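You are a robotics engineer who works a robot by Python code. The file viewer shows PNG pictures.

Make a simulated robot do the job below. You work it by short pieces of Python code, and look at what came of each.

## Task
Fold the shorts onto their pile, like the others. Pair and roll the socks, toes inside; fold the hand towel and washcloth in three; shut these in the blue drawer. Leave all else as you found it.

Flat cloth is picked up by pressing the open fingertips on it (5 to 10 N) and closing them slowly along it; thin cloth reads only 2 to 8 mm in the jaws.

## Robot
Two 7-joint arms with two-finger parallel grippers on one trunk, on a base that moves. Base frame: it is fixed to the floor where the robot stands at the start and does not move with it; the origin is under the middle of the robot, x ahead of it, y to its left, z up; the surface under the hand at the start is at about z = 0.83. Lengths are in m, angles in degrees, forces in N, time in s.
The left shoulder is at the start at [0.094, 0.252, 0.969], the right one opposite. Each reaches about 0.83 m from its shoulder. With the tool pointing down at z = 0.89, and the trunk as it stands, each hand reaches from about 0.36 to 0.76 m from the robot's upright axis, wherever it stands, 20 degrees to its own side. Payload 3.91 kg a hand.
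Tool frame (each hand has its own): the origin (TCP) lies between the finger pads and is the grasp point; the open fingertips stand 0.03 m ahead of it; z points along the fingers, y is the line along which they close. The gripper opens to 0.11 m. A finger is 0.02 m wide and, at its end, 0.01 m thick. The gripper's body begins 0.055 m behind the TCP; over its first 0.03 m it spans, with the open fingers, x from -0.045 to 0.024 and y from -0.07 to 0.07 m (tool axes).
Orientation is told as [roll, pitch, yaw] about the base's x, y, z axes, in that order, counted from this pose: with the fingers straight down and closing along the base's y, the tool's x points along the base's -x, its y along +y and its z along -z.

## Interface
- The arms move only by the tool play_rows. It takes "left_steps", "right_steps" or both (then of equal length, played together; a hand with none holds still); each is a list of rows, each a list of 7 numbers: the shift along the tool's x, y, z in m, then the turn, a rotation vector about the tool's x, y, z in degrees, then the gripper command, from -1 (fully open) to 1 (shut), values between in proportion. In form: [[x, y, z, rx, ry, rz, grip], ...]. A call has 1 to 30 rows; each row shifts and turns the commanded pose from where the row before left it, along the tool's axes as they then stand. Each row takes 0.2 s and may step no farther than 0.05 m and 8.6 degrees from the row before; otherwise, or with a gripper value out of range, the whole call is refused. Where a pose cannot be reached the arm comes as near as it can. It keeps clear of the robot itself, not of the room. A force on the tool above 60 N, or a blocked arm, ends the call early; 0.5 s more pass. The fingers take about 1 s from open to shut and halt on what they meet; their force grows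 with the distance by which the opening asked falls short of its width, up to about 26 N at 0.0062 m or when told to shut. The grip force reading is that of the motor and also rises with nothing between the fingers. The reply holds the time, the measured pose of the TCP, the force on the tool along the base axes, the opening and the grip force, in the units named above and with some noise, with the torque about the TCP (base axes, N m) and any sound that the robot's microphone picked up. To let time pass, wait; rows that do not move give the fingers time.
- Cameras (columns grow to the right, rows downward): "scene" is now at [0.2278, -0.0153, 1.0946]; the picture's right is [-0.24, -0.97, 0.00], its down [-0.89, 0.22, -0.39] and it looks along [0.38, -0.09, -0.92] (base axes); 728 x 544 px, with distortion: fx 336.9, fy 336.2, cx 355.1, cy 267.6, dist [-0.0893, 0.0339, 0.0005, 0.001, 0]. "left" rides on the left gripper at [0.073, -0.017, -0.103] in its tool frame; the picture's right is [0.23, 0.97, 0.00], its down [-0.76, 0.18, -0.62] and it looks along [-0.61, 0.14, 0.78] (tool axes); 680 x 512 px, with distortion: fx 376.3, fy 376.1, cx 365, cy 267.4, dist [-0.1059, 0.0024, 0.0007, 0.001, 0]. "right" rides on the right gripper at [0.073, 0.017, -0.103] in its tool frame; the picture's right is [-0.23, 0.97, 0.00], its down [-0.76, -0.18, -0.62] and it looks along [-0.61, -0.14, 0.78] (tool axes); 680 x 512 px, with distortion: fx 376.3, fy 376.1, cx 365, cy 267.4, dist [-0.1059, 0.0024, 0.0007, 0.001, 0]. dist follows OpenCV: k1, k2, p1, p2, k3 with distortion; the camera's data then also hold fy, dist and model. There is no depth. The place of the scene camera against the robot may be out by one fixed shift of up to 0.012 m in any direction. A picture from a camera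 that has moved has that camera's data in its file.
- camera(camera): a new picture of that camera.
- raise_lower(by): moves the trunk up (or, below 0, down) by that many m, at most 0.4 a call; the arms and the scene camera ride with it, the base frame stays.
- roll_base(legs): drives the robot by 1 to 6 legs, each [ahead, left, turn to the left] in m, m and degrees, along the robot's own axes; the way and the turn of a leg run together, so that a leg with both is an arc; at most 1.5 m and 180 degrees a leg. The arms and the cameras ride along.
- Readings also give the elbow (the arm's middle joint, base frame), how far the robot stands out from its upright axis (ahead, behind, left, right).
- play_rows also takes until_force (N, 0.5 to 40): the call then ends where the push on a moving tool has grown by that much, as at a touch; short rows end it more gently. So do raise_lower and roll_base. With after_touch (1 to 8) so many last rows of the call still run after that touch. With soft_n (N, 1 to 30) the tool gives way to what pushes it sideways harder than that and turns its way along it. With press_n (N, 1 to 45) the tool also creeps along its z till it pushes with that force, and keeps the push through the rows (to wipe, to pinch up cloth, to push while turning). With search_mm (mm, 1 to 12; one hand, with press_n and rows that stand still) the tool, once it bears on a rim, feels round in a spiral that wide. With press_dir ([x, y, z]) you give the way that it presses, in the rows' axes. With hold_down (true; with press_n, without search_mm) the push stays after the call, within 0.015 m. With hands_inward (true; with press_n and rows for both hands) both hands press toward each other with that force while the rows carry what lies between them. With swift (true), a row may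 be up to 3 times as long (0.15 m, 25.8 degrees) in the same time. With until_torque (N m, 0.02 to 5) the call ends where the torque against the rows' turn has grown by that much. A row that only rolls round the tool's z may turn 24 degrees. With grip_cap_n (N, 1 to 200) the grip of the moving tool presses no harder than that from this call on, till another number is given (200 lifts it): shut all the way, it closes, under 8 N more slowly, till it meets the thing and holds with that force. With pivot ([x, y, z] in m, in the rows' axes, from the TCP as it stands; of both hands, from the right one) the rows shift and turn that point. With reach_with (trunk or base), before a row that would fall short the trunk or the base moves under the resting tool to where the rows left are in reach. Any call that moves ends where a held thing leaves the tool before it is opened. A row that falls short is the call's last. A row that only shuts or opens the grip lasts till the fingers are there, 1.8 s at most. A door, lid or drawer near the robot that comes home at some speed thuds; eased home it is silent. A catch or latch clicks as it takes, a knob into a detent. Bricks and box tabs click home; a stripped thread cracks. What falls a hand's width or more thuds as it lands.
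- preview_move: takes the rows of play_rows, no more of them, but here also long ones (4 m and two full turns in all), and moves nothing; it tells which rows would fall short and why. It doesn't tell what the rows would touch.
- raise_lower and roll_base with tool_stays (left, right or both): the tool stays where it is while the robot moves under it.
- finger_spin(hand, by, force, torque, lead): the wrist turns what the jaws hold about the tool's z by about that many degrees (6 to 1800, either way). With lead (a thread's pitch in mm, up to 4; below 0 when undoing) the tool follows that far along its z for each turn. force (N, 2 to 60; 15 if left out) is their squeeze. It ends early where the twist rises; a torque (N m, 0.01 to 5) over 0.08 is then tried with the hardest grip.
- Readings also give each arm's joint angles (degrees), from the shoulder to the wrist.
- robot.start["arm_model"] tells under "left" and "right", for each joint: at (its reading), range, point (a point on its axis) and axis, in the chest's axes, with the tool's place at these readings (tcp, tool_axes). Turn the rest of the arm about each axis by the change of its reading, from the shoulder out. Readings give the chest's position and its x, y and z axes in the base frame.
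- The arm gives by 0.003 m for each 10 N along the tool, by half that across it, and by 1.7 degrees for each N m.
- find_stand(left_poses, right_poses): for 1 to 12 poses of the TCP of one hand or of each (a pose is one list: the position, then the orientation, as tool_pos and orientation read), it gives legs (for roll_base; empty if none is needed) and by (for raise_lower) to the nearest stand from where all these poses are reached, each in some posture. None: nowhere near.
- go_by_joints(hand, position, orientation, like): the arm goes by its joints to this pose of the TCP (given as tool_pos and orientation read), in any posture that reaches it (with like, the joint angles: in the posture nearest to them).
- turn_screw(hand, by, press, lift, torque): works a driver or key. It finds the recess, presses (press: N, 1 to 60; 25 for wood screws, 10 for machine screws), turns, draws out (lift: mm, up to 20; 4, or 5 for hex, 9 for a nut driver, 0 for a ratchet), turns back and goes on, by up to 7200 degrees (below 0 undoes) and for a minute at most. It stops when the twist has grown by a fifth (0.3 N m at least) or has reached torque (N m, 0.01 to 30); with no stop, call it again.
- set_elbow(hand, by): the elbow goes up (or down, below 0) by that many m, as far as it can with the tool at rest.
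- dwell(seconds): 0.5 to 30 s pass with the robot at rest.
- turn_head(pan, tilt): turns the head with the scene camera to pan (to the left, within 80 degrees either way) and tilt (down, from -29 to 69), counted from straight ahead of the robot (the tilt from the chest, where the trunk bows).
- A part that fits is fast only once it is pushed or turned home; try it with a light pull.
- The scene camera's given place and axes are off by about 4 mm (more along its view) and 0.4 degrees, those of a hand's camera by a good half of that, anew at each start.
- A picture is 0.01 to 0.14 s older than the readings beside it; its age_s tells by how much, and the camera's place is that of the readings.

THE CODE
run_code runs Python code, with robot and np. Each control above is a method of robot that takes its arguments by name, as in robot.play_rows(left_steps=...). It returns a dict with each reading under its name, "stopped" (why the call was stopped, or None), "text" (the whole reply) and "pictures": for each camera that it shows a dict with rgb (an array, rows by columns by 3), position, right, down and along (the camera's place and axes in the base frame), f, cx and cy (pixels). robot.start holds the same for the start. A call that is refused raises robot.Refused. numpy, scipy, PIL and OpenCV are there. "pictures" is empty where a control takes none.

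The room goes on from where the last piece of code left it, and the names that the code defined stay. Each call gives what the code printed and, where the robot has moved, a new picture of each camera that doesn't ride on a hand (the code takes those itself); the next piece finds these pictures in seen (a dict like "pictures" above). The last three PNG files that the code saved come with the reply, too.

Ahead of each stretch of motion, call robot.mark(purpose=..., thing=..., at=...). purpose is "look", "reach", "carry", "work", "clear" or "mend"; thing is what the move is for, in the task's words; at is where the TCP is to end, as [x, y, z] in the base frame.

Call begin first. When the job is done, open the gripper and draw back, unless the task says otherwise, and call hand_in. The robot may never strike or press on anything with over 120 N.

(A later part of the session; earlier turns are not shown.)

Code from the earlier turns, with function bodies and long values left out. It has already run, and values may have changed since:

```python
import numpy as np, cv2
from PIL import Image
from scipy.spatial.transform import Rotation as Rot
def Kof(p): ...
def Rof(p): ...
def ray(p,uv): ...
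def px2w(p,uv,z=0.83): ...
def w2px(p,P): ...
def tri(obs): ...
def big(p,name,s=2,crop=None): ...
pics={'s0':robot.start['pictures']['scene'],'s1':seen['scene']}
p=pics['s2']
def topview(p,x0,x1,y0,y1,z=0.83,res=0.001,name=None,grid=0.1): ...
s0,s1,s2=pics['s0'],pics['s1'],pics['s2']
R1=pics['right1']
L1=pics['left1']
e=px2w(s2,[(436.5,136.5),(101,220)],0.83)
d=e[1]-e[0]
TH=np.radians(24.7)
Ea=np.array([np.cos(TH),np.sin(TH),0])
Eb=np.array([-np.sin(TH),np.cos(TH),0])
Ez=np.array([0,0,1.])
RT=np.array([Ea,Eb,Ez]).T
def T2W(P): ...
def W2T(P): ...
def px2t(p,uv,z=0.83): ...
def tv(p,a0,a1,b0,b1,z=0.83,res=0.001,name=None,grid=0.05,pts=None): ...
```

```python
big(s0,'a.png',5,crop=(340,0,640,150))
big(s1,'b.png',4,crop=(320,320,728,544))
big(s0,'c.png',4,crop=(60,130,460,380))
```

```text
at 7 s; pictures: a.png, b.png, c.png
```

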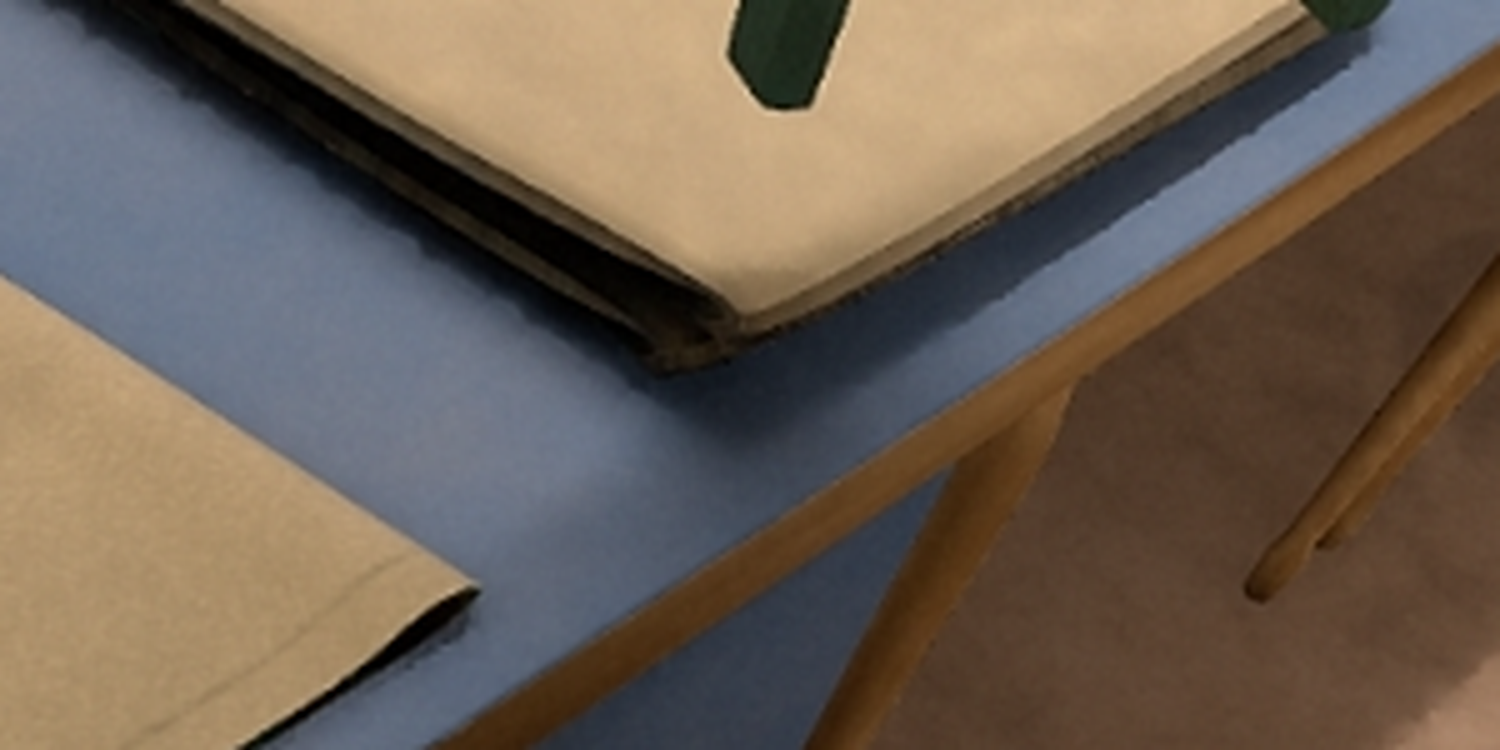

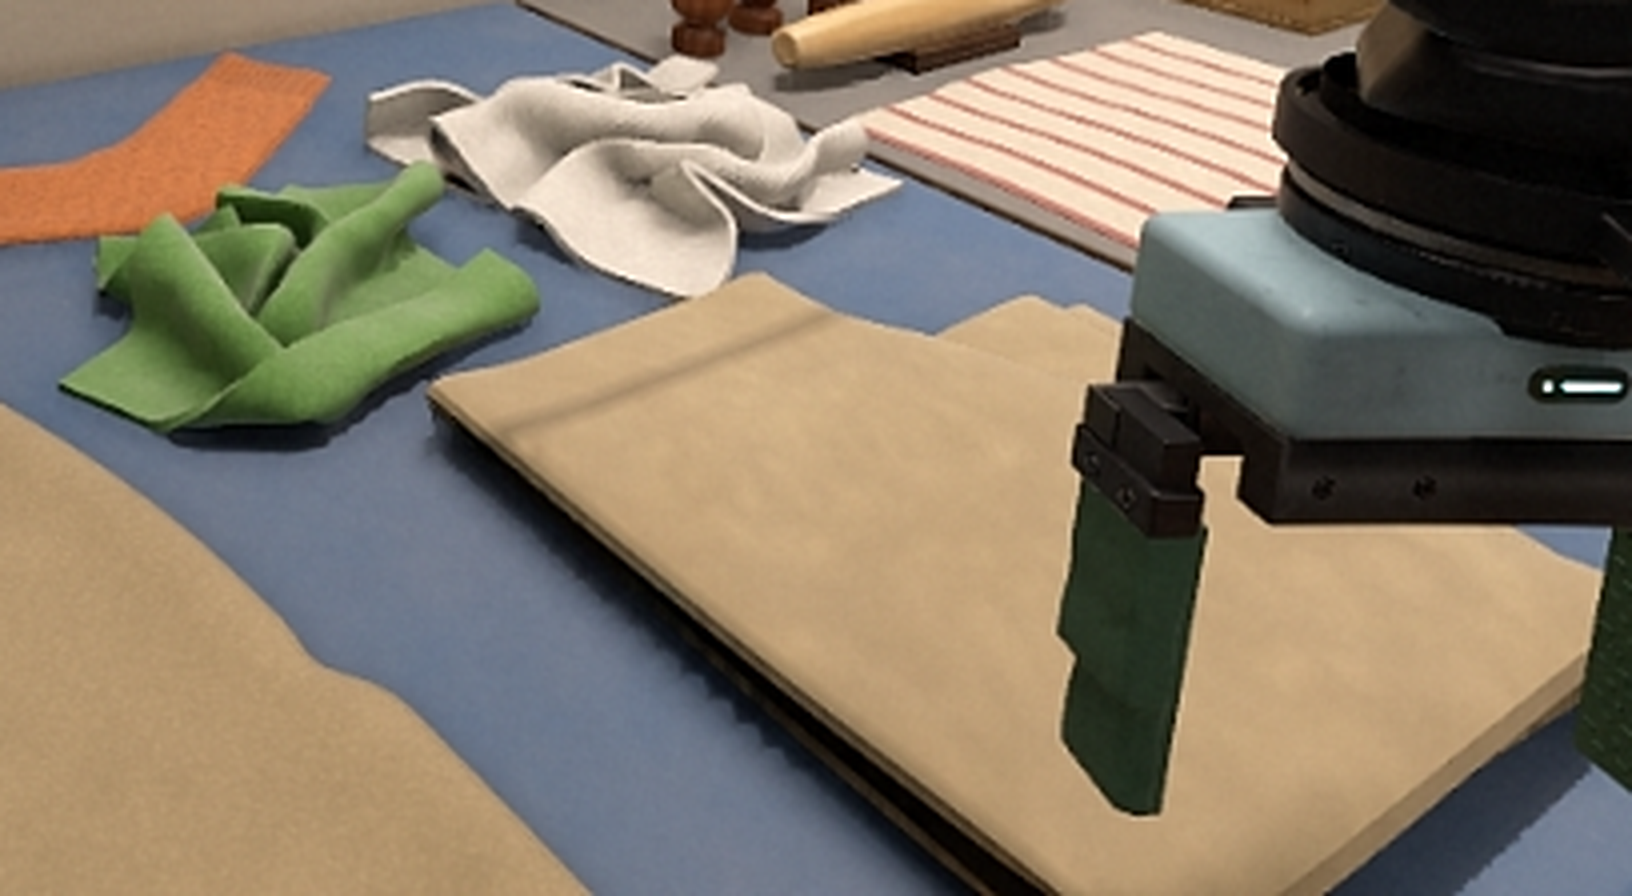

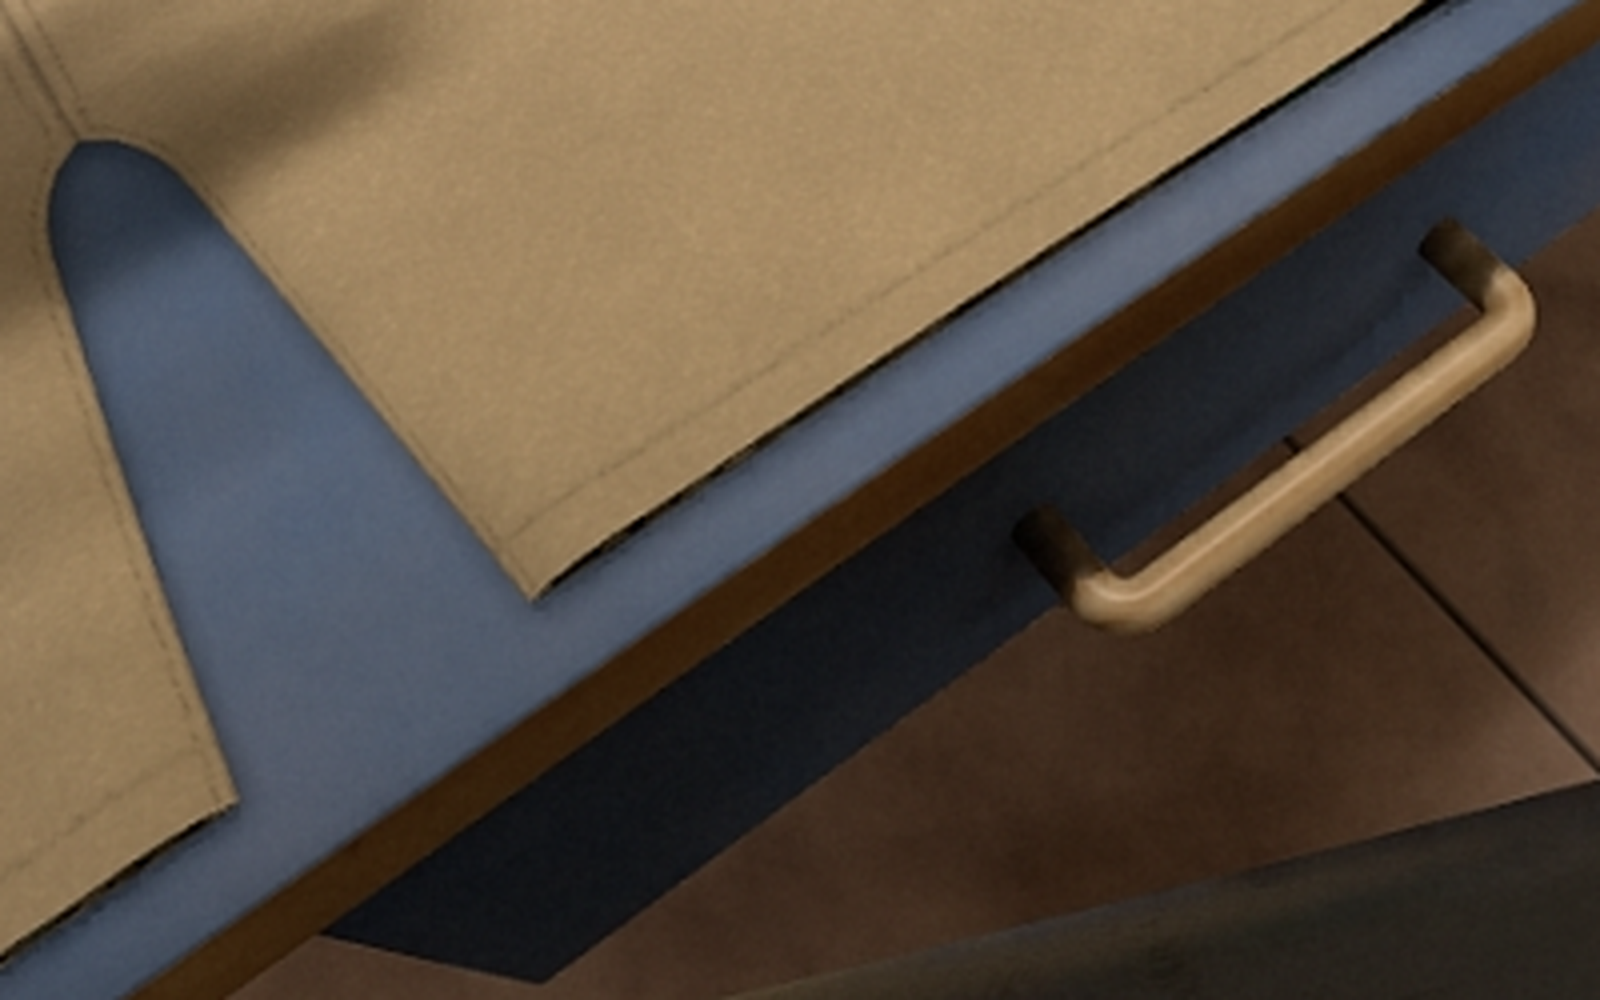

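```python
from scipy.optimize import least_squares
from scipy.spatial.transform import Slerp
AM=robot.start['arm_model']
R0=np.diag([-1.,1,-1])
def ori2R(o): return Rot.from_euler('xyz',o,degrees=True).as_matrix()@R0
def R2ori(R): return Rot.from_matrix(R@R0).as_euler('xyz',degrees=True)
def rotm(ax,deg):
    ax=np.array(ax,float); return Rot.from_rotvec(ax/np.linalg.norm(ax)*np.radians(deg)).as_matrix()
def _rod(k,t):
    K=np.array([[0,-k[2],k[1]],[k[2],0,-k[0]],[-k[1],k[0],0]]); return np.eye(3)+np.sin(t)*K+(1-np.cos(t))*K@K
MOD={}
for h in ['left','right']:
    m=AM[h]; ax=np.array(m['axis']); ax/=np.linalg.norm(ax,axis=1)[:,None]
    U,_,V=np.linalg.svd(np.array(m['tool_axes']).T)
    MOD[h]=dict(at=np.array(m['at']),ax=ax,pt=np.array(m['point']),tcp=np.array(m['tcp']),R=U@V,rg=np.array(m['range']))
def fk(h,q):
    m=MOD[h]; R=np.eye(3); t=np.zeros(3); pts=[]; axs=[]
    for i in range(7):
        pts.append(R@m['pt'][i]+t); axs.append(R@m['ax'][i])
        Ri=_rod(m['ax'][i],np.radians(q[i]-m['at'][i])); ti=m['pt'][i]-Ri@m['pt'][i]
        t=R@ti+t; R=R@Ri
    return R@m['tcp']+t,R@m['R'],np.array(pts),np.array(axs)
S=r=robot.camera(camera='scene')
print(r.keys())
S=robot.camera(camera='scene'); print(S['text'][:600])
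print('leg foot RF',px2t(s2,[(489,367)],0.0), px2t(s0,[(470,215)],0.0))
print('other legs',px2t(s2,[(610,302),(625,295)],0.0))
print(W2T(tri([(s0,(470,215)),(s2,(489,367))])[0]))
def pose6(Pt,Rt): return list(np.round(np.r_[T2W(Pt),R2ori(RT@Rt)],4))
def Rd(yaw=0,pitch=0,roll=0):
    # table-frame orientation; pitch>0: fingers lean away from the robot (+a); roll>0: fingers lean to +b
    return rotm([1,0,0],roll)@rotm([0,1,0],-pitch)@rotm([0,0,1],yaw)@R0
for name,l,rr in [('sock',[pose6([0.93,0.2,0.86],Rd())],[pose6([0.98,-0.1,0.86],Rd())]),
                  ('fold start',[pose6([0.82,0.14,0.86],Rd())],[pose6([0.385,0.265,0.86],Rd())]),
                  ('fold all',[pose6([0.82,0.14,0.86],Rd()),pose6([0.82,-0.2,0.86],Rd())],[pose6([0.385,0.265,0.86],Rd()),pose6([0.385,-0.33,0.86],Rd())]),
                  ('fold all2',[pose6([0.385,0.265,0.86],Rd()),pose6([0.385,-0.33,0.86],Rd())],[pose6([0.82,0.14,0.86],Rd()),pose6([0.82,-0.2,0.86],Rd())])]:
    try:
        o=robot.find_stand(left_poses=l,right_poses=rr); print(name,o['text'])
    except Exception as e: print(name,e)
```

```text
dict_keys(['stopped', 'text', 'taken', 'pictures'])
taken
leg foot RF [[ 0.46026163 -0.8808562   0.        ]] [[ 0.46038315 -0.87965492  0.        ]]
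other legs [[ 0.46599567 -1.72462407  0.        ]
 [ 0.46156399 -1.84554239  0.        ]]
[ 0.46280528 -0.88686138 -0.01024026]
sock legs: [[0.45, 0.75, 0.0]]
by: -0.1
fold start legs: [[0.0, 0.375, 0.0], [0.0, 0.0, -30.0]]
by: -0.1
fold all legs: None
by: None
fold all2 legs: None
by: None
at 7 s; pictures: scene
```

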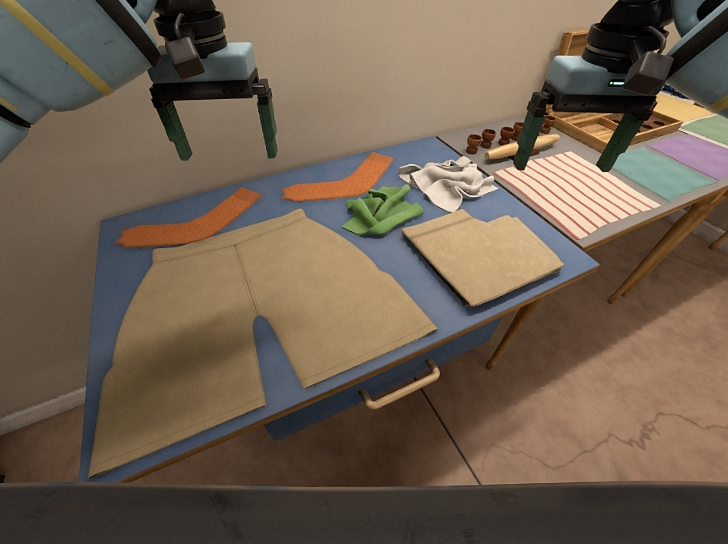

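```python
S=r=dict(robot.start)
BASE=[-0.0036,-0.0013,-0.1]
def stand_of(o,base=None):
    x,y,hd=base or BASE
    for l in o['legs'] or []:
        c,s=np.cos(np.radians(hd)),np.sin(np.radians(hd)); x+=c*l[0]-s*l[1]; y+=s*l[0]+c*l[1]; hd+=l[2]
    t=W2T([x,y,0]); return np.round([t[0],t[1],hd-np.degrees(TH)],3)
for b in [0.0,-0.3,-0.55]:
  for a in [0.8,0.85,0.9,0.95,1.0]:
    for h in ['left','right']:
        o=robot.find_stand(**{h+'_poses':[pose6([a,b,0.86],Rd())]})
        print(h,a,b,o['legs'],o['by'],stand_of(o) if o['legs'] is not None else None)
```

```text
left 0.8 0.0 [[0.15, 0.0, 0.0]] -0.2 [  0.132  -0.063 -24.8  ]
right 0.8 0.0 [[0.15, 0.225, 0.0], [0.0, 0.0, 30.0]] -0.1 [0.227 0.142 5.2  ]
left 0.85 0.0 [[0.225, 0.0, 0.0]] -0.1 [  0.2    -0.094 -24.8  ]
right 0.85 0.0 [[0.15, 0.3, 0.0], [0.0, 0.0, 30.0]] -0.1 [0.258 0.21  5.2  ]
left 0.9 0.0 [[0.225, 0.0, 0.0], [0.0, 0.0, -15.0]] -0.1 [  0.2    -0.094 -39.8  ]
right 0.9 0.0 [[0.15, 0.15, 0.0], [0.0, 0.0, 60.0]] -0.1 [ 0.195  0.074 35.2  ]
left 0.95 0.0 [[0.225, 0.0, 0.0], [0.0, 0.0, -15.0]] -0.1 [  0.2    -0.094 -39.8  ]
right 0.95 0.0 [[0.375, 0.675, 0.0]] 0.0 [  0.62    0.456 -24.8  ]
left 1.0 0.0 [[0.3, 0.525, 0.0], [0.0, 0.0, -60.0]] 0.0 [  0.489   0.351 -84.8  ]
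right 1.0 0.0 [[0.45, 0.75, 0.0]] 0.0 [  0.719   0.492 -24.8  ]
left 0.8 -0.3 [[0.3, -0.15, 0.0]] -0.1 [  0.206  -0.262 -24.8  ]
right 0.8 -0.3 [[0.225, 0.075, 0.0], [0.0, 0.0, 30.0]] -0.1 [ 0.232 -0.026  5.2  ]
left 0.85 -0.3 [[0.225, -0.075, 0.0], [0.0, 0.0, -30.0]] -0.1 [  0.169  -0.162 -54.8  ]
right 0.85 -0.3 [[0.225, 0.15, 0.0], [0.0, 0.0, 30.0]] -0.1 [0.263 0.042 5.2  ]
left 0.9 -0.3 [[0.3, -0.225, 0.0], [0.0, 0.0, -30.0]] -0.1 [  0.174  -0.33  -54.8  ]
right 0.9 -0.3 [[0.225, 0.0, 0.0], [0.0, 0.0, 60.0]] -0.1 [ 0.2   -0.094 35.2  ]
left 0.95 -0.3 [[0.3, -0.225, 0.0], [0.0, 0.0, -30.0]] -0.1 [  0.174  -0.33  -54.8  ]
right 0.95 -0.3 [[0.225, 0.0, 0.0], [0.0, 0.0, 60.0]] -0.1 [ 0.2   -0.094 35.2  ]
left 1.0 -0.3 [[0.3, -0.225, 0.0], [0.0, 0.0, -30.0]] -0.1 [  0.174  -0.33  -54.8  ]
right 1.0 -0.3 [[0.225, 0.0, 0.0], [0.0, 0.0, 60.0]] -0.1 [ 0.2   -0.094 35.2  ]
left 0.8 -0.55 [[0.375, -0.375, 0.0]] -0.2 [  0.179  -0.497 -24.8  ]
right 0.8 -0.55 [[0.375, -0.15, 0.0], [0.0, 0.0, 15.0]] -0.1 [ 0.274 -0.293 -9.8  ]
left 0.85 -0.55 [[0.375, -0.375, 0.0], [0.0, 0.0, -15.0]] -0.1 [  0.179  -0.497 -39.8  ]
right 0.85 -0.55 [[0.3, -0.075, 0.0], [0.0, 0.0, 30.0]] -0.2 [ 0.237 -0.194  5.2  ]
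left 0.9 -0.55 [[0.45, -0.525, 0.0], [0.0, 0.0, -15.0]] -0.1 [  0.184  -0.665 -39.8  ]
right 0.9 -0.55 [[0.3, -0.15, 0.0], [0.0, 0.0, 60.0]] -0.1 [ 0.206 -0.262 35.2  ]
left 0.95 -0.55 [[0.375, -0.45, 0.0], [0.0, 0.0, -30.0]] -0.2 [  0.148  -0.565 -54.8  ]
right 0.95 -0.55 [[0.375, -0.3, 0.0], [0.0, 0.0, 60.0]] -0.1 [ 0.211 -0.429 35.2  ]
left 1.0 -0.55 [[0.375, -0.45, 0.0], [0.0, 0.0, -30.0]] -0.2 [  0.148  -0.565 -54.8  ]
right 1.0 -0.55 [[0.3, -0.15, 0.0], [0.0, 0.0, 60.0]] -0.1 [ 0.206 -0.262 35.2  ]
at 7 s; pictures: scene
```

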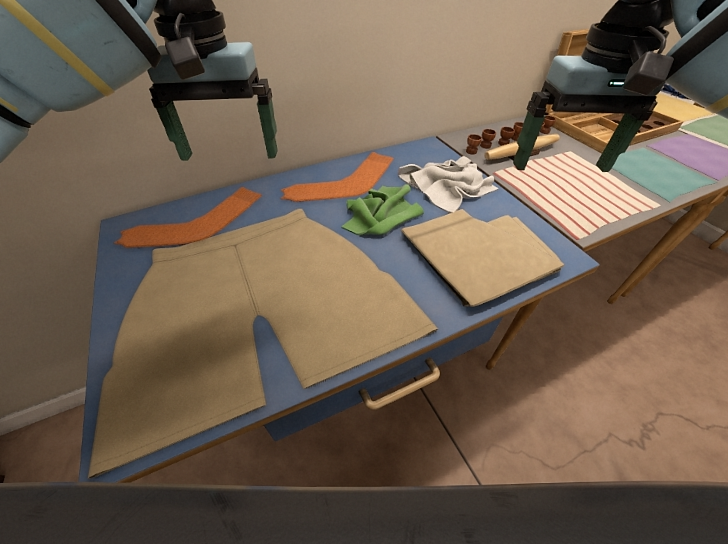

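```python
CH=[(0.9815,0.0821,37.4),(1.2493,0.0014,11.17)]
def chest_model(z):
    c=np.array(sorted(CH)); deg=min(len(c)-1,2)
    return np.polyval(np.polyfit(c[:,0],c[:,1],deg),z),np.polyval(np.polyfit(c[:,0],c[:,2],deg),z)
def chest_T(st,z):
    x,p=chest_model(z); Rz=rotm([0,0,1],st[2]); return np.array([st[0],st[1],0])+Rz@np.array([x,0,z]),Rz@rotm([0,1,0],p)
def ik(h,P,R,q0,w=0.002,iters=60,qref=None):
    m=MOD[h]; q=np.array(q0,float); lo,hi=m['rg'][:,0]+2,m['rg'][:,1]-2
    for it in range(iters):
        p,Rc,pts,axs=fk(h,q)
        e=np.r_[P-p,0.25*Rot.from_matrix(R@Rc.T).as_rotvec()]
        if np.linalg.norm(e)<3e-4: break
        J=np.vstack([np.cross(axs,p-pts).T,0.25*axs.T])
        W=np.ones(7)
        for _ in range(3):
            Jw=J*W; dq=np.degrees(W*(Jw.T@np.linalg.solve(Jw@Jw.T+1e-4*np.eye(6),e)))
            bad=((q>=hi-1e-6)&(dq>0))|((q<=lo+1e-6)&(dq<0))
            if not bad.any(): break
            W[bad]=0
        s=min(1,15/np.abs(dq).max()) if np.abs(dq).max()>0 else 1
        q=np.clip(q+s*dq,lo,hi)
    return q,np.linalg.norm(e),pts
def boxd(p,lo=np.array([-0.11,-0.18,-0.35]),hi=np.array([0.11,0.18,0.12])):
    return np.linalg.norm(np.maximum(np.maximum(lo-p,p-hi),0),axis=-1)
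def evalpose(h,st,z,P,R):
    c,Rc=chest_T(st,z); Pc=Rc.T@(np.array(P)-c); Rr=Rc.T@R
    wr=Pc-0.19*Rr[:,2]; sh=MOD[h]['pt'][1]
    return np.linalg.norm(wr-sh),boxd(wr),Pc,Rr
for z in [1.1,1.17,1.24]:
  for hd in [0,-15,-25,-35,-45]:
    out=[]
    for (Pw,Ph) in [([0.815,0.14,0.86],[0.39,0.26,0.86]),([0.815,-0.19,0.86],[0.39,-0.31,0.86])]:
        best=None
        for a in np.arange(-0.05,0.2,0.02):
            for b in np.arange(-0.3,0.6,0.03):
                d1,c1,_,_=evalpose('left',(a,b,hd),z,Pw,Rd(pitch=15))
                d2,c2,Pc,_=evalpose('right',(a,b,hd),z,Ph,Rd(pitch=-10))
                m=min(0.63-d1,0.63-d2,c2-0.10,0.2-Pc[1])
                if best is None or m>best[0]: best=(round(m,3),round(a,2),round(b,2),round(d1,2),round(d2,2),round(c2,2))
        out.append(tuple(float(v) for v in best))
    print(z,hd,out)
```

```text
1.1 0 [(0.022, 0.13, 0.09, 0.61, 0.48, 0.14), (0.035, 0.13, -0.3, 0.59, 0.34, 0.14)]
1.1 -15 [(0.025, 0.11, 0.18, 0.59, 0.47, 0.12), (0.063, 0.09, -0.3, 0.56, 0.42, 0.16)]
1.1 -25 [(0.035, 0.09, 0.24, 0.6, 0.47, 0.14), (0.083, 0.13, -0.12, 0.55, 0.35, 0.18)]
1.1 -35 [(0.039, 0.13, 0.36, 0.59, 0.41, 0.14), (0.103, 0.19, -0.0, 0.52, 0.33, 0.2)]
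1.1 -45 [(0.051, 0.11, 0.39, 0.58, 0.46, 0.15), (0.13, 0.17, -0.0, 0.49, 0.4, 0.23)]
1.17 0 [(0.03, 0.17, 0.09, 0.6, 0.48, 0.15), (0.045, 0.17, -0.3, 0.58, 0.34, 0.15)]
1.17 -15 [(0.036, 0.15, 0.18, 0.59, 0.46, 0.14), (0.075, 0.13, -0.3, 0.55, 0.42, 0.18)]
1.17 -25 [(0.039, 0.13, 0.24, 0.59, 0.46, 0.15), (0.092, 0.13, -0.21, 0.54, 0.41, 0.2)]
1.17 -35 [(0.049, 0.13, 0.3, 0.58, 0.46, 0.15), (0.115, 0.17, -0.09, 0.52, 0.38, 0.22)]
1.17 -45 [(0.062, 0.17, 0.39, 0.57, 0.42, 0.16), (0.14, 0.17, -0.06, 0.49, 0.42, 0.24)]
1.24 0 [(0.011, 0.19, 0.09, 0.62, 0.51, 0.15), (0.028, 0.19, -0.3, 0.6, 0.37, 0.15)]
1.24 -15 [(0.033, 0.17, 0.15, 0.6, 0.5, 0.14), (0.068, 0.17, -0.3, 0.56, 0.42, 0.17)]
1.24 -25 [(0.032, 0.17, 0.24, 0.6, 0.47, 0.14), (0.087, 0.17, -0.21, 0.54, 0.41, 0.19)]
1.24 -35 [(0.042, 0.15, 0.27, 0.59, 0.49, 0.15), (0.105, 0.19, -0.12, 0.53, 0.41, 0.22)]
1.24 -45 [(0.057, 0.19, 0.36, 0.57, 0.45, 0.16), (0.13, 0.19, -0.09, 0.5, 0.44, 0.24)]
at 7 s; pictures: none, as the robot has not moved
```

```python
GR={'left':-1.0,'right':-1.0}
def upd(r):
    global S,BASE
    if 'left_tool_pos' in r:
        S=r; BASE=list(r['robot x, y, heading'])
    return r
def cur(h): return W2T(S[h+'_tool_pos']),RT.T@ori2R(S[h+'_orientation'])
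def stand():
    t=W2T([BASE[0],BASE[1],0]); return np.array([t[0],t[1],BASE[2]-np.degrees(TH)])
def gw(w): return float(np.clip(1-w/0.055,-1,1))
def show(r=None):
    r=r or S
    if r.get('stopped'): print('STOPPED:',r['stopped'])
    for h in ['left','right']:
        P,R=cur(h)
        print(h[0].upper(),'P',np.round(P,4),'z',np.round(R[:,2],2),'y',np.round(R[:,1],2),'F',np.round(W2T(r[h+'_wrist_force']),1),'gap',r[h+'_finger_gap'],'gf',r[h+'_finger_force'],'q',np.round(r[h+'_joint angles']).astype(int),'elb',np.round(W2T(r[h+'_elbow']),2))
    known=('t:','left_','right_','trunk travel','robot x','stands out','chest ','head pan')
    ex=[l for l in r['text'].split('\n') if not l.startswith(known)]
    print('t',r['t'],'stand',np.round(stand(),3),'chest z',r['chest position'][2],ex)
def leg_to(a,b,hd=None):
    st=stand(); hd=st[2] if hd is None else hd
    d=rotm([0,0,1],-st[2])@np.array([a-st[0],b-st[1],0]); dt=hd-st[2]; t=np.radians(dt)
    if abs(t)>1e-3:
        M=np.array([[np.sin(t),-(1-np.cos(t))],[1-np.cos(t),np.sin(t)]])/t
        d[:2]=np.linalg.solve(M,d[:2])
    return [float(d[0]),float(d[1]),float(dt)]
def slerp(Ra,Rb,t): return Rot.from_rotvec(Rot.from_matrix(Rb@Ra.T).as_rotvec()*t).as_matrix()@Ra
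def seg(p0,keys):
    """keys: (P,R,opening or None,n rows); returns poses (P,R,g) for each row"""
    P,R,g=p0; out=[]
    for k in keys:
        P1=P if k[0] is None else np.array(k[0],float); R1=R if k[1] is None else k[1]; g1=g if k[2] is None else gw(k[2]); n=k[3]
        for i in range(1,n+1):
            t=i/n; out.append((P+(P1-P)*t,slerp(R,R1,t),g+(g1-g)*t))
        P,R,g=P1,R1,g1
    return out
def smooth(p0,poses,it=1):
    for _ in range(it):
        L=[p0]+poses; new=[]
        for i in range(1,len(L)-1):
            new.append((0.25*L[i-1][0]+0.5*L[i][0]+0.25*L[i+1][0],slerp(L[i][1],slerp(L[i-1][1],L[i+1][1],0.5),0.5),L[i][2]))
        poses=new+[L[-1]]
    return poses
def torows(p0,poses):
    P,R=p0[0],p0[1]; rows=[]
    for P1,R1,g in poses:
        rows.append([float(v) for v in np.r_[R.T@(P1-P),np.degrees(Rot.from_matrix(R.T@R1).as_rotvec()),g]]); P,R=P1,R1
    return rows
def here(h): return (*cur(h),GR[h])
def mk(h,keys,sm=0):
    p0=here(h); po=seg(p0,keys)
    return smooth(p0,po,sm) if sm else po
def play(left=None,right=None,quiet=False,**kw):
    """left/right: lists of poses; split in calls of 30 rows"""
    pl={h:v for h,v in (('left',left),('right',right)) if v is not None}
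    n=max(len(v) for v in pl.values())
    for h in pl: pl[h]=pl[h]+[pl[h][-1]]*(n-len(pl[h]))
    rows={h:torows(here(h),pl[h]) for h in pl}
    for h in rows:
        A=np.array(rows[h]); ms,mr=np.linalg.norm(A[:,:3],axis=1).max(),np.linalg.norm(A[:,3:6],axis=1).max()
        pure=np.abs(A[:,:5]).max()<1e-6
        assert kw.get('swift') or (ms<=0.05 and (mr<=8.6 or pure)),(h,ms,mr)
    for i in range(0,n,30):
        r=upd(robot.play_rows(**{h+'_steps':rows[h][i:i+30] for h in rows},**kw))
        for h in rows: GR[h]=rows[h][min(i+30,n)-1][6]
        if r['stopped']: break
    if not quiet: show(r)
    return r
def prev(left=None,right=None,virt=None):
    """preview; virt=(a,b,hd): as if the robot stood there"""
    kw={}
    for h,v in (('left',left),('right',right)):
        if v is None: continue
        if virt is not None:
            st=stand(); Q=rotm([0,0,1],st[2]-virt[2]); v=[(np.array([st[0],st[1],0])+Q@(P-np.array([virt[0],virt[1],0])),Q@R,g) for P,R,g in v]
        kw[h+'_steps']=torows(here(h),v)
    o=robot.preview_move(**kw); return o['text']
def K(P,R,w=0.11): return (np.array(P,float),R,gw(w))
def mark(p,thing,Pt): robot.mark(purpose=p,thing=thing,at=[float(v) for v in np.round(T2W(Pt),3)])
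def cam(c):
    return robot.camera(camera=c)['pictures'][c]
mark('reach','shorts',[0.815,0.14,0.86])
r=upd(robot.roll_base(legs=[leg_to(0.10,0.24)])); show()
r=upd(robot.raise_lower(by=-0.10)); show(); print(r['chest position'],r['chest axes'],r['stands out'])
```

```text
L P [0.6643 0.1669 1.2071] z [ 0. -0. -1.] y [ 0.43  0.9  -0.  ] F [-0.1  0.   0.1] gap 0.1102 gf 0.0 q [ 104   24  -67   74   86 -114   49] elb [0.56 0.43 1.27]
R P [ 0.4567 -0.2369  1.2033] z [ 0.  0. -1.] y [0.43 0.9  0.01] F [ 0.1 -0.2  0.4] gap 0.1102 gf 0.0 q [ 103   40  -66   81   87 -115   41] elb [ 0.18 -0.28  1.26]
t 10.2 stand [  0.102   0.246 -25.1  ] chest z 1.2494 []
L P [0.6637 0.1669 1.1089] z [ 0. -0. -1.] y [ 0.43  0.9  -0.  ] F [-0.2 -0.  -0.5] gap 0.1102 gf 0.1 q [ 121   29  -66   86   92 -115   58] elb [0.6  0.44 1.17]
R P [ 0.4562 -0.2372  1.105 ] z [ 0.  0. -1.] y [0.43 0.9  0.  ] F [ 0.1 -0.3  0. ] gap 0.1102 gf 0.1 q [ 121   46  -67   93   94 -115   49] elb [ 0.19 -0.32  1.16]
t 12.0 stand [  0.103   0.246 -25.1  ] chest z 1.1428 []
[0.0407, 0.2632, 1.1428] [[0.8907, -0.0054, -0.4546], [0.006, 1.0, 0.0], [0.4546, -0.0027, 0.8907]] [0.59, 0.29, 0.47, 0.55]
at 12 s; pictures: scene
```

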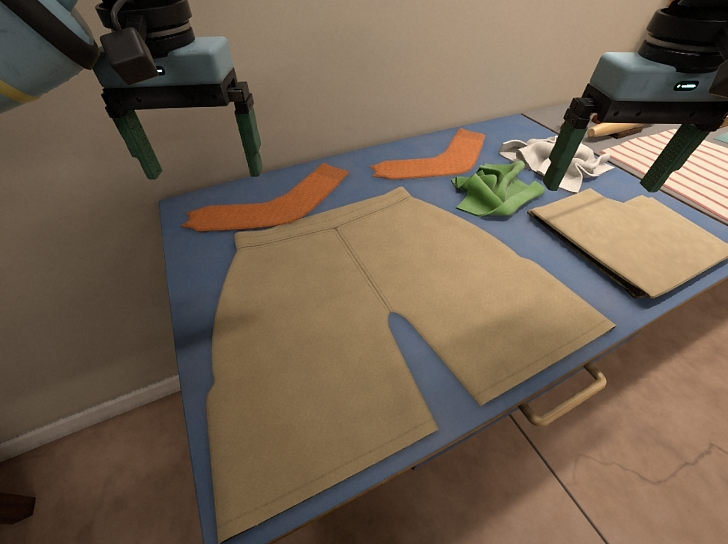

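```python
pics['s3']=s3=seen['scene']
CH.append((1.1428,0.05,27.04))
tv(s3,0.28,1.1,-0.5,0.38,z=0.833,res=0.0008,name='a.png')
for pl,pr in [(10,0),(15,0),(20,-10),(15,-15)]:
    L=[K([0.815,0.14,0.90],Rd(pitch=pl)),K([0.815,0.14,0.858],Rd(pitch=pl)),K([0.815,0.10,0.96],Rd(pitch=pl)),K([0.815,0.05,0.98],Rd(pitch=pl))]
    Rr=[K([0.39,0.26,0.92],Rd(pitch=pr)),K([0.39,0.26,0.858],Rd(pitch=pr)),K([0.39,0.2,1.0],Rd(pitch=pr)),K([0.39,0.1,1.03],Rd(pitch=pr))]
    print(pl,pr,prev(L,Rr))
for pl,pr in [(15,0),(20,-10)]:
  for b in [0.0,-0.05,-0.1]:
    L=[K([0.815,-0.1,0.96],Rd(pitch=pl)),K([0.815,-0.2,0.88],Rd(pitch=pl)@rotm([1,0,0],0)),K([0.815,-0.2,0.88],Rd(pitch=pl,roll=30))]
    Rr=[K([0.39,-0.15,1.0],Rd(pitch=pr)),K([0.39,-0.32,0.88],Rd(pitch=pr)),K([0.39,-0.32,0.88],Rd(pitch=pr,roll=30))]
    print(pl,pr,b,prev(L,Rr,virt=(0.10,b,-25)))
```

```text
10 0 left hand would fall short: row 4 (row 4: the arm is stretched; short by 0.005 m and 0.0 degrees; the last pose is in reach with the trunk moved by -0.05 m; with reach_with the robot looks for a place from which the rows are in reach)
15 0 every row is in reach
20 -10 every row is in reach
15 -15 every row is in reach
15 0 0.0 left hand would fall short: row 3 (row 3: the arm is stretched; short by 0.0 m and 30.0 degrees; no clear posture reaches the last pose from here; it does with the base 0.1 m ahead and 0.0 to the left and the trunk moved by -0.15; with reach_with the robot looks for a place from which the rows are in reach)
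15 0 -0.05 left hand would fall short: row 3 (row 3: the arm is stretched; short by 0.001 m and 15.0 degrees; the last pose is in reach with the trunk moved by -0.15 m; with reach_with the robot looks for a place from which the rows are in reach)
15 0 -0.1 every row is in reach
20 -10 0.0 left hand would fall short: row 3 (row 3: the arm is stretched; short by 0.002 m and 23.0 degrees; no clear posture reaches the last pose from here; it does with the base 0.1 m ahead and 0.0 to the left and the trunk moved by -0.15; with reach_with the robot looks for a place from which the rows are in reach)
20 -10 -0.05 left hand would fall short: row 3 (row 3: the arm is stretched; short by 0.002 m and 7.0 degrees; the last pose is in reach with the trunk moved by -0.05 m; with reach_with the robot looks for a place from which the rows are in reach)
20 -10 -0.1 every row is in reach
at 12 s; pictures: scene, a.png
```

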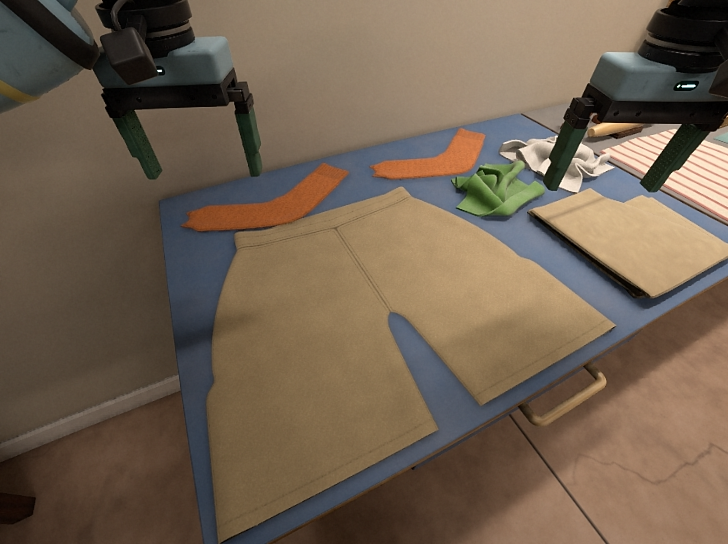

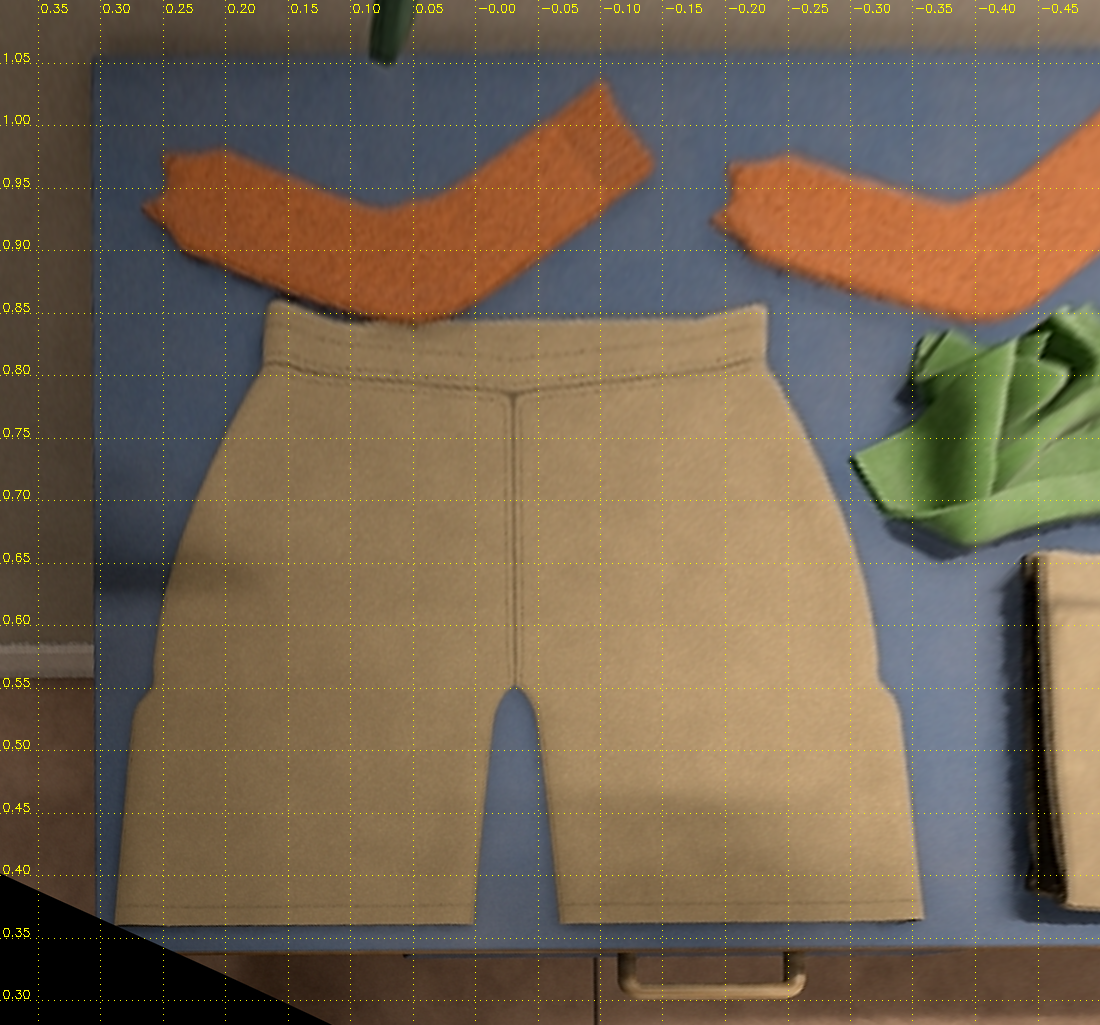

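```python
def ease(p0,P1,R1,w,n,via=None):
    """smooth single move, optional Bezier control point(s)"""
    P0,Ra,g0=p0; P1=np.array(P1,float); R1=Ra if R1 is None else R1; g1=g0 if w is None else gw(w)
    C=[P0]+[np.array(v,float) for v in (via or [])]+[P1]; out=[]
    def bez(t):
        Q=np.array(C)
        while len(Q)>1: Q=Q[:-1]*(1-t)+Q[1:]*t
        return Q[0]
    tt=np.linspace(0,1,200); B=np.array([bez(t) for t in tt]); s=np.r_[0,np.cumsum(np.linalg.norm(np.diff(B,axis=0),axis=1))]
    for i in range(1,n+1):
        u=i/n; e=0.5*u+0.5*(3*u*u-2*u**3)
        t=np.interp(e*s[-1],s,tt) if s[-1]>1e-6 else e
        out.append((bez(t),slerp(Ra,R1,e),g0+(g1-g0)*e))
    return out
def go(h,P,R=None,w=None,n=10,via=None): return ease(here(h),P,R,w,n,via)
L=go('left',[0.815,0.135,0.89],Rd(pitch=15),0.05,16,via=[[0.81,0.135,1.02]])
Rr=go('right',[0.392,0.253,0.89],Rd(),0.05,16,via=[[0.40,0.2,1.03]])
print(prev(L,Rr))
mark('reach','shorts',[0.815,0.135,0.86])
play(L,Rr)
def hv(h,name,z=0.833,half=0.1,res=0.0003,ctr=None):
    p=cam(h); P,R=cur(h); c=P if ctr is None else ctr
    im=tv(p,c[0]-half,c[0]+half,c[1]-half,c[1]+half,z=z,res=res,grid=0.02,pts=[P+R[:,2]*0.03+R[:,1]*s*S[h+'_finger_gap']/2 for s in (-1,1)])
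    raw=cv2.resize(p['rgb'][::-1,::-1],None,fx=im.shape[0]/512,fy=im.shape[0]/512,interpolation=cv2.INTER_CUBIC)
    Image.fromarray(np.hstack([im,raw[:im.shape[0]]])).save(name); return p
pl=hv('left','a.png'); pr=hv('right','b.png')
```

```text
every row is in reach
L P [0.8151 0.1348 0.8879] z [ 0.26  0.   -0.96] y [-0.  1.  0.] F [-0.3  0.1  0.2] gap 0.049 gf 0.1 q [111  21 -91  59  73 -78  65] elb [0.6  0.39 1.1 ]
R P [0.3924 0.2536 0.8897] z [-0.  0. -1.] y [-0.  1.  0.] F [-0.3 -0.3  0.1] gap 0.0493 gf 0.1 q [114 -13 -98 106  86 -83  94] elb [ 0.39 -0.05  1.12]
t 15.9 stand [  0.103   0.246 -25.1  ] chest z 1.1447 ["left joints allow a turn about the tool's z of: [230.0, -110.0]", "right joints allow a turn about the tool's z of: [80.0, -260.0]"]
at 16 s; pictures: scene, a.png, b.png
```

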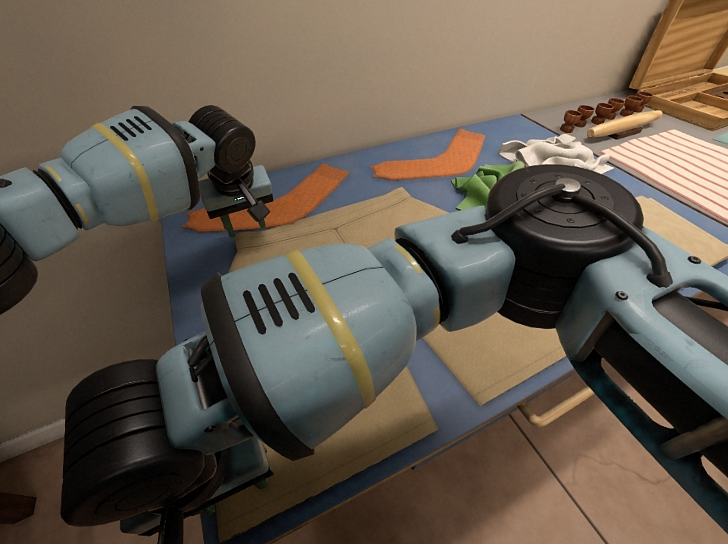

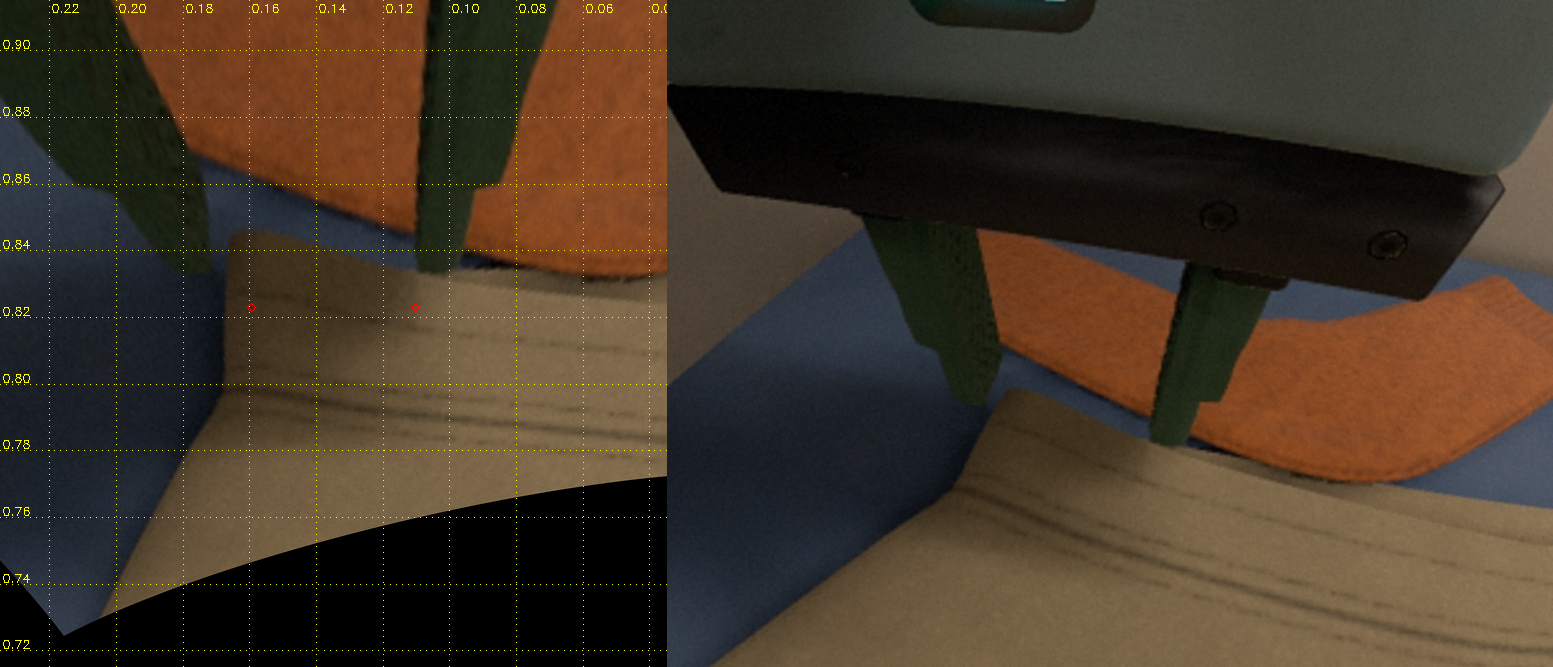

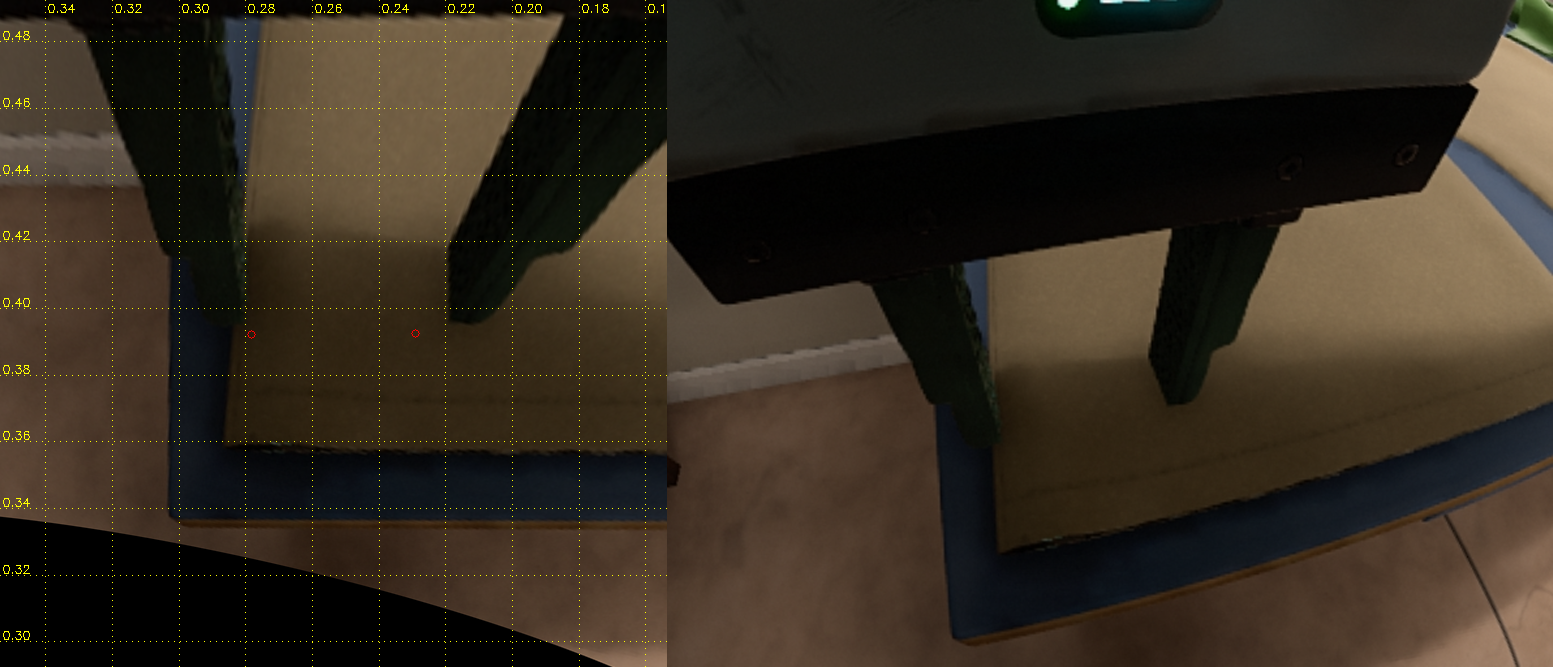

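```python
L=go('left',[0.807,0.133,0.872],Rd(pitch=15),0.05,3)
Rr=go('right',[0.390,0.250,0.869],Rd(),0.05,3)
play(L,Rr)
def still(h,n,w=None):
    P,R,g=here(h); return [(P,R,g if w is None else gw(w))]*n
r=play(still('left',5),still('right',5),press_n=7)
print(r['text'])
pl=hv('left','a.png'); pr=hv('right','b.png')
```

```text
L P [0.8071 0.1335 0.8722] z [ 0.25 -0.   -0.97] y [-0.  1. -0.] F [-0.3  0.1  0.3] gap 0.049 gf 0.0 q [110  22 -91  60  72 -77  66] elb [0.6  0.39 1.09]
R P [0.3902 0.2496 0.8688] z [ 0.01 -0.   -1.  ] y [ 0.01  1.   -0.  ] F [ 0.1 -0.4 -0.1] gap 0.0493 gf 0.0 q [ 114  -13 -101  106   84  -81   96] elb [ 0.39 -0.05  1.11]
t 16.8 stand [  0.103   0.246 -25.1  ] chest z 1.1433 ["left joints allow a turn about the tool's z of: [240.0, -110.0]", "right joints allow a turn about the tool's z of: [90.0, -260.0]"]
L P [0.8099 0.1324 0.8618] z [ 0.25 -0.   -0.97] y [-0.  1. -0.] F [-2.4  1.1  5. ] gap 0.049 gf 0.1 q [109  21 -91  58  72 -76  65] elb [0.6  0.39 1.09]
R P [0.39   0.2499 0.8661] z [ 0.01 -0.   -1.  ] y [0.01 1.   0.  ] F [ 0.4 -1.1  4.5] gap 0.0493 gf 0.0 q [ 114  -13 -102  106   83  -81   96] elb [ 0.39 -0.05  1.11]
t 18.2 stand [  0.103   0.246 -25.1  ] chest z 1.1435 ["left joints allow a turn about the tool's z of: [230.0, -110.0]", "right joints allow a turn about the tool's z of: [90.0, -260.0]"]
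t: 18.2
left_tool_pos: [0.6805, 0.4587, 0.8618]
left_orientation: [-0.2, -14.6, 24.8]
left_wrist_force: [-2.6, 0.0, 5.0]
left_mean force: [-0.77, -0.14, 1.31]
left_moment: [-0.02, -0.01, -0.02]
left_finger_gap: 0.049
left_finger_force: 0.1
left_joint angles: [108.6, 20.8, -90.8, 58.1, 72.1, -76.0, 65.2]
left_elbow: [0.3791, 0.603, 1.087]
right_tool_pos: [0.2499, 0.39, 0.8661]
right_orientation: [0.0, -0.3, 24.4]
right_wrist_force: [0.8, -0.8, 4.5]
right_mean force: [0.18, -0.99, 4.77]
right_moment: [0.02, -0.05, 0.01]
right_finger_gap: 0.0493
right_finger_force: 0.0
right_joint angles: [113.5, -13.0, -101.6, 106.3, 83.3, -80.7, 95.6]
right_elbow: [0.374, 0.1131, 1.1091]
left joints allow a turn about the tool's z of: [230.0, -110.0]
right joints allow a turn about the tool's z of: [90.0, -260.0]
trunk travel left (down, up): [-0.398, 0.116]
robot x, y, heading: [-0.0097, 0.2664, -0.4]
stands out: [0.72, 0.29, 0.41, 0.32]
chest position: [0.0398, 0.2629, 1.1435]
chest axes: [[0.8913, -0.0052, -0.4533], [0.006, 1.0, 0.0003], [0.4533, -0.003, 0.8914]]
head pan, tilt: [-0.1, 48.0]
at 18 s; pictures: scene, a.png, b.png
```

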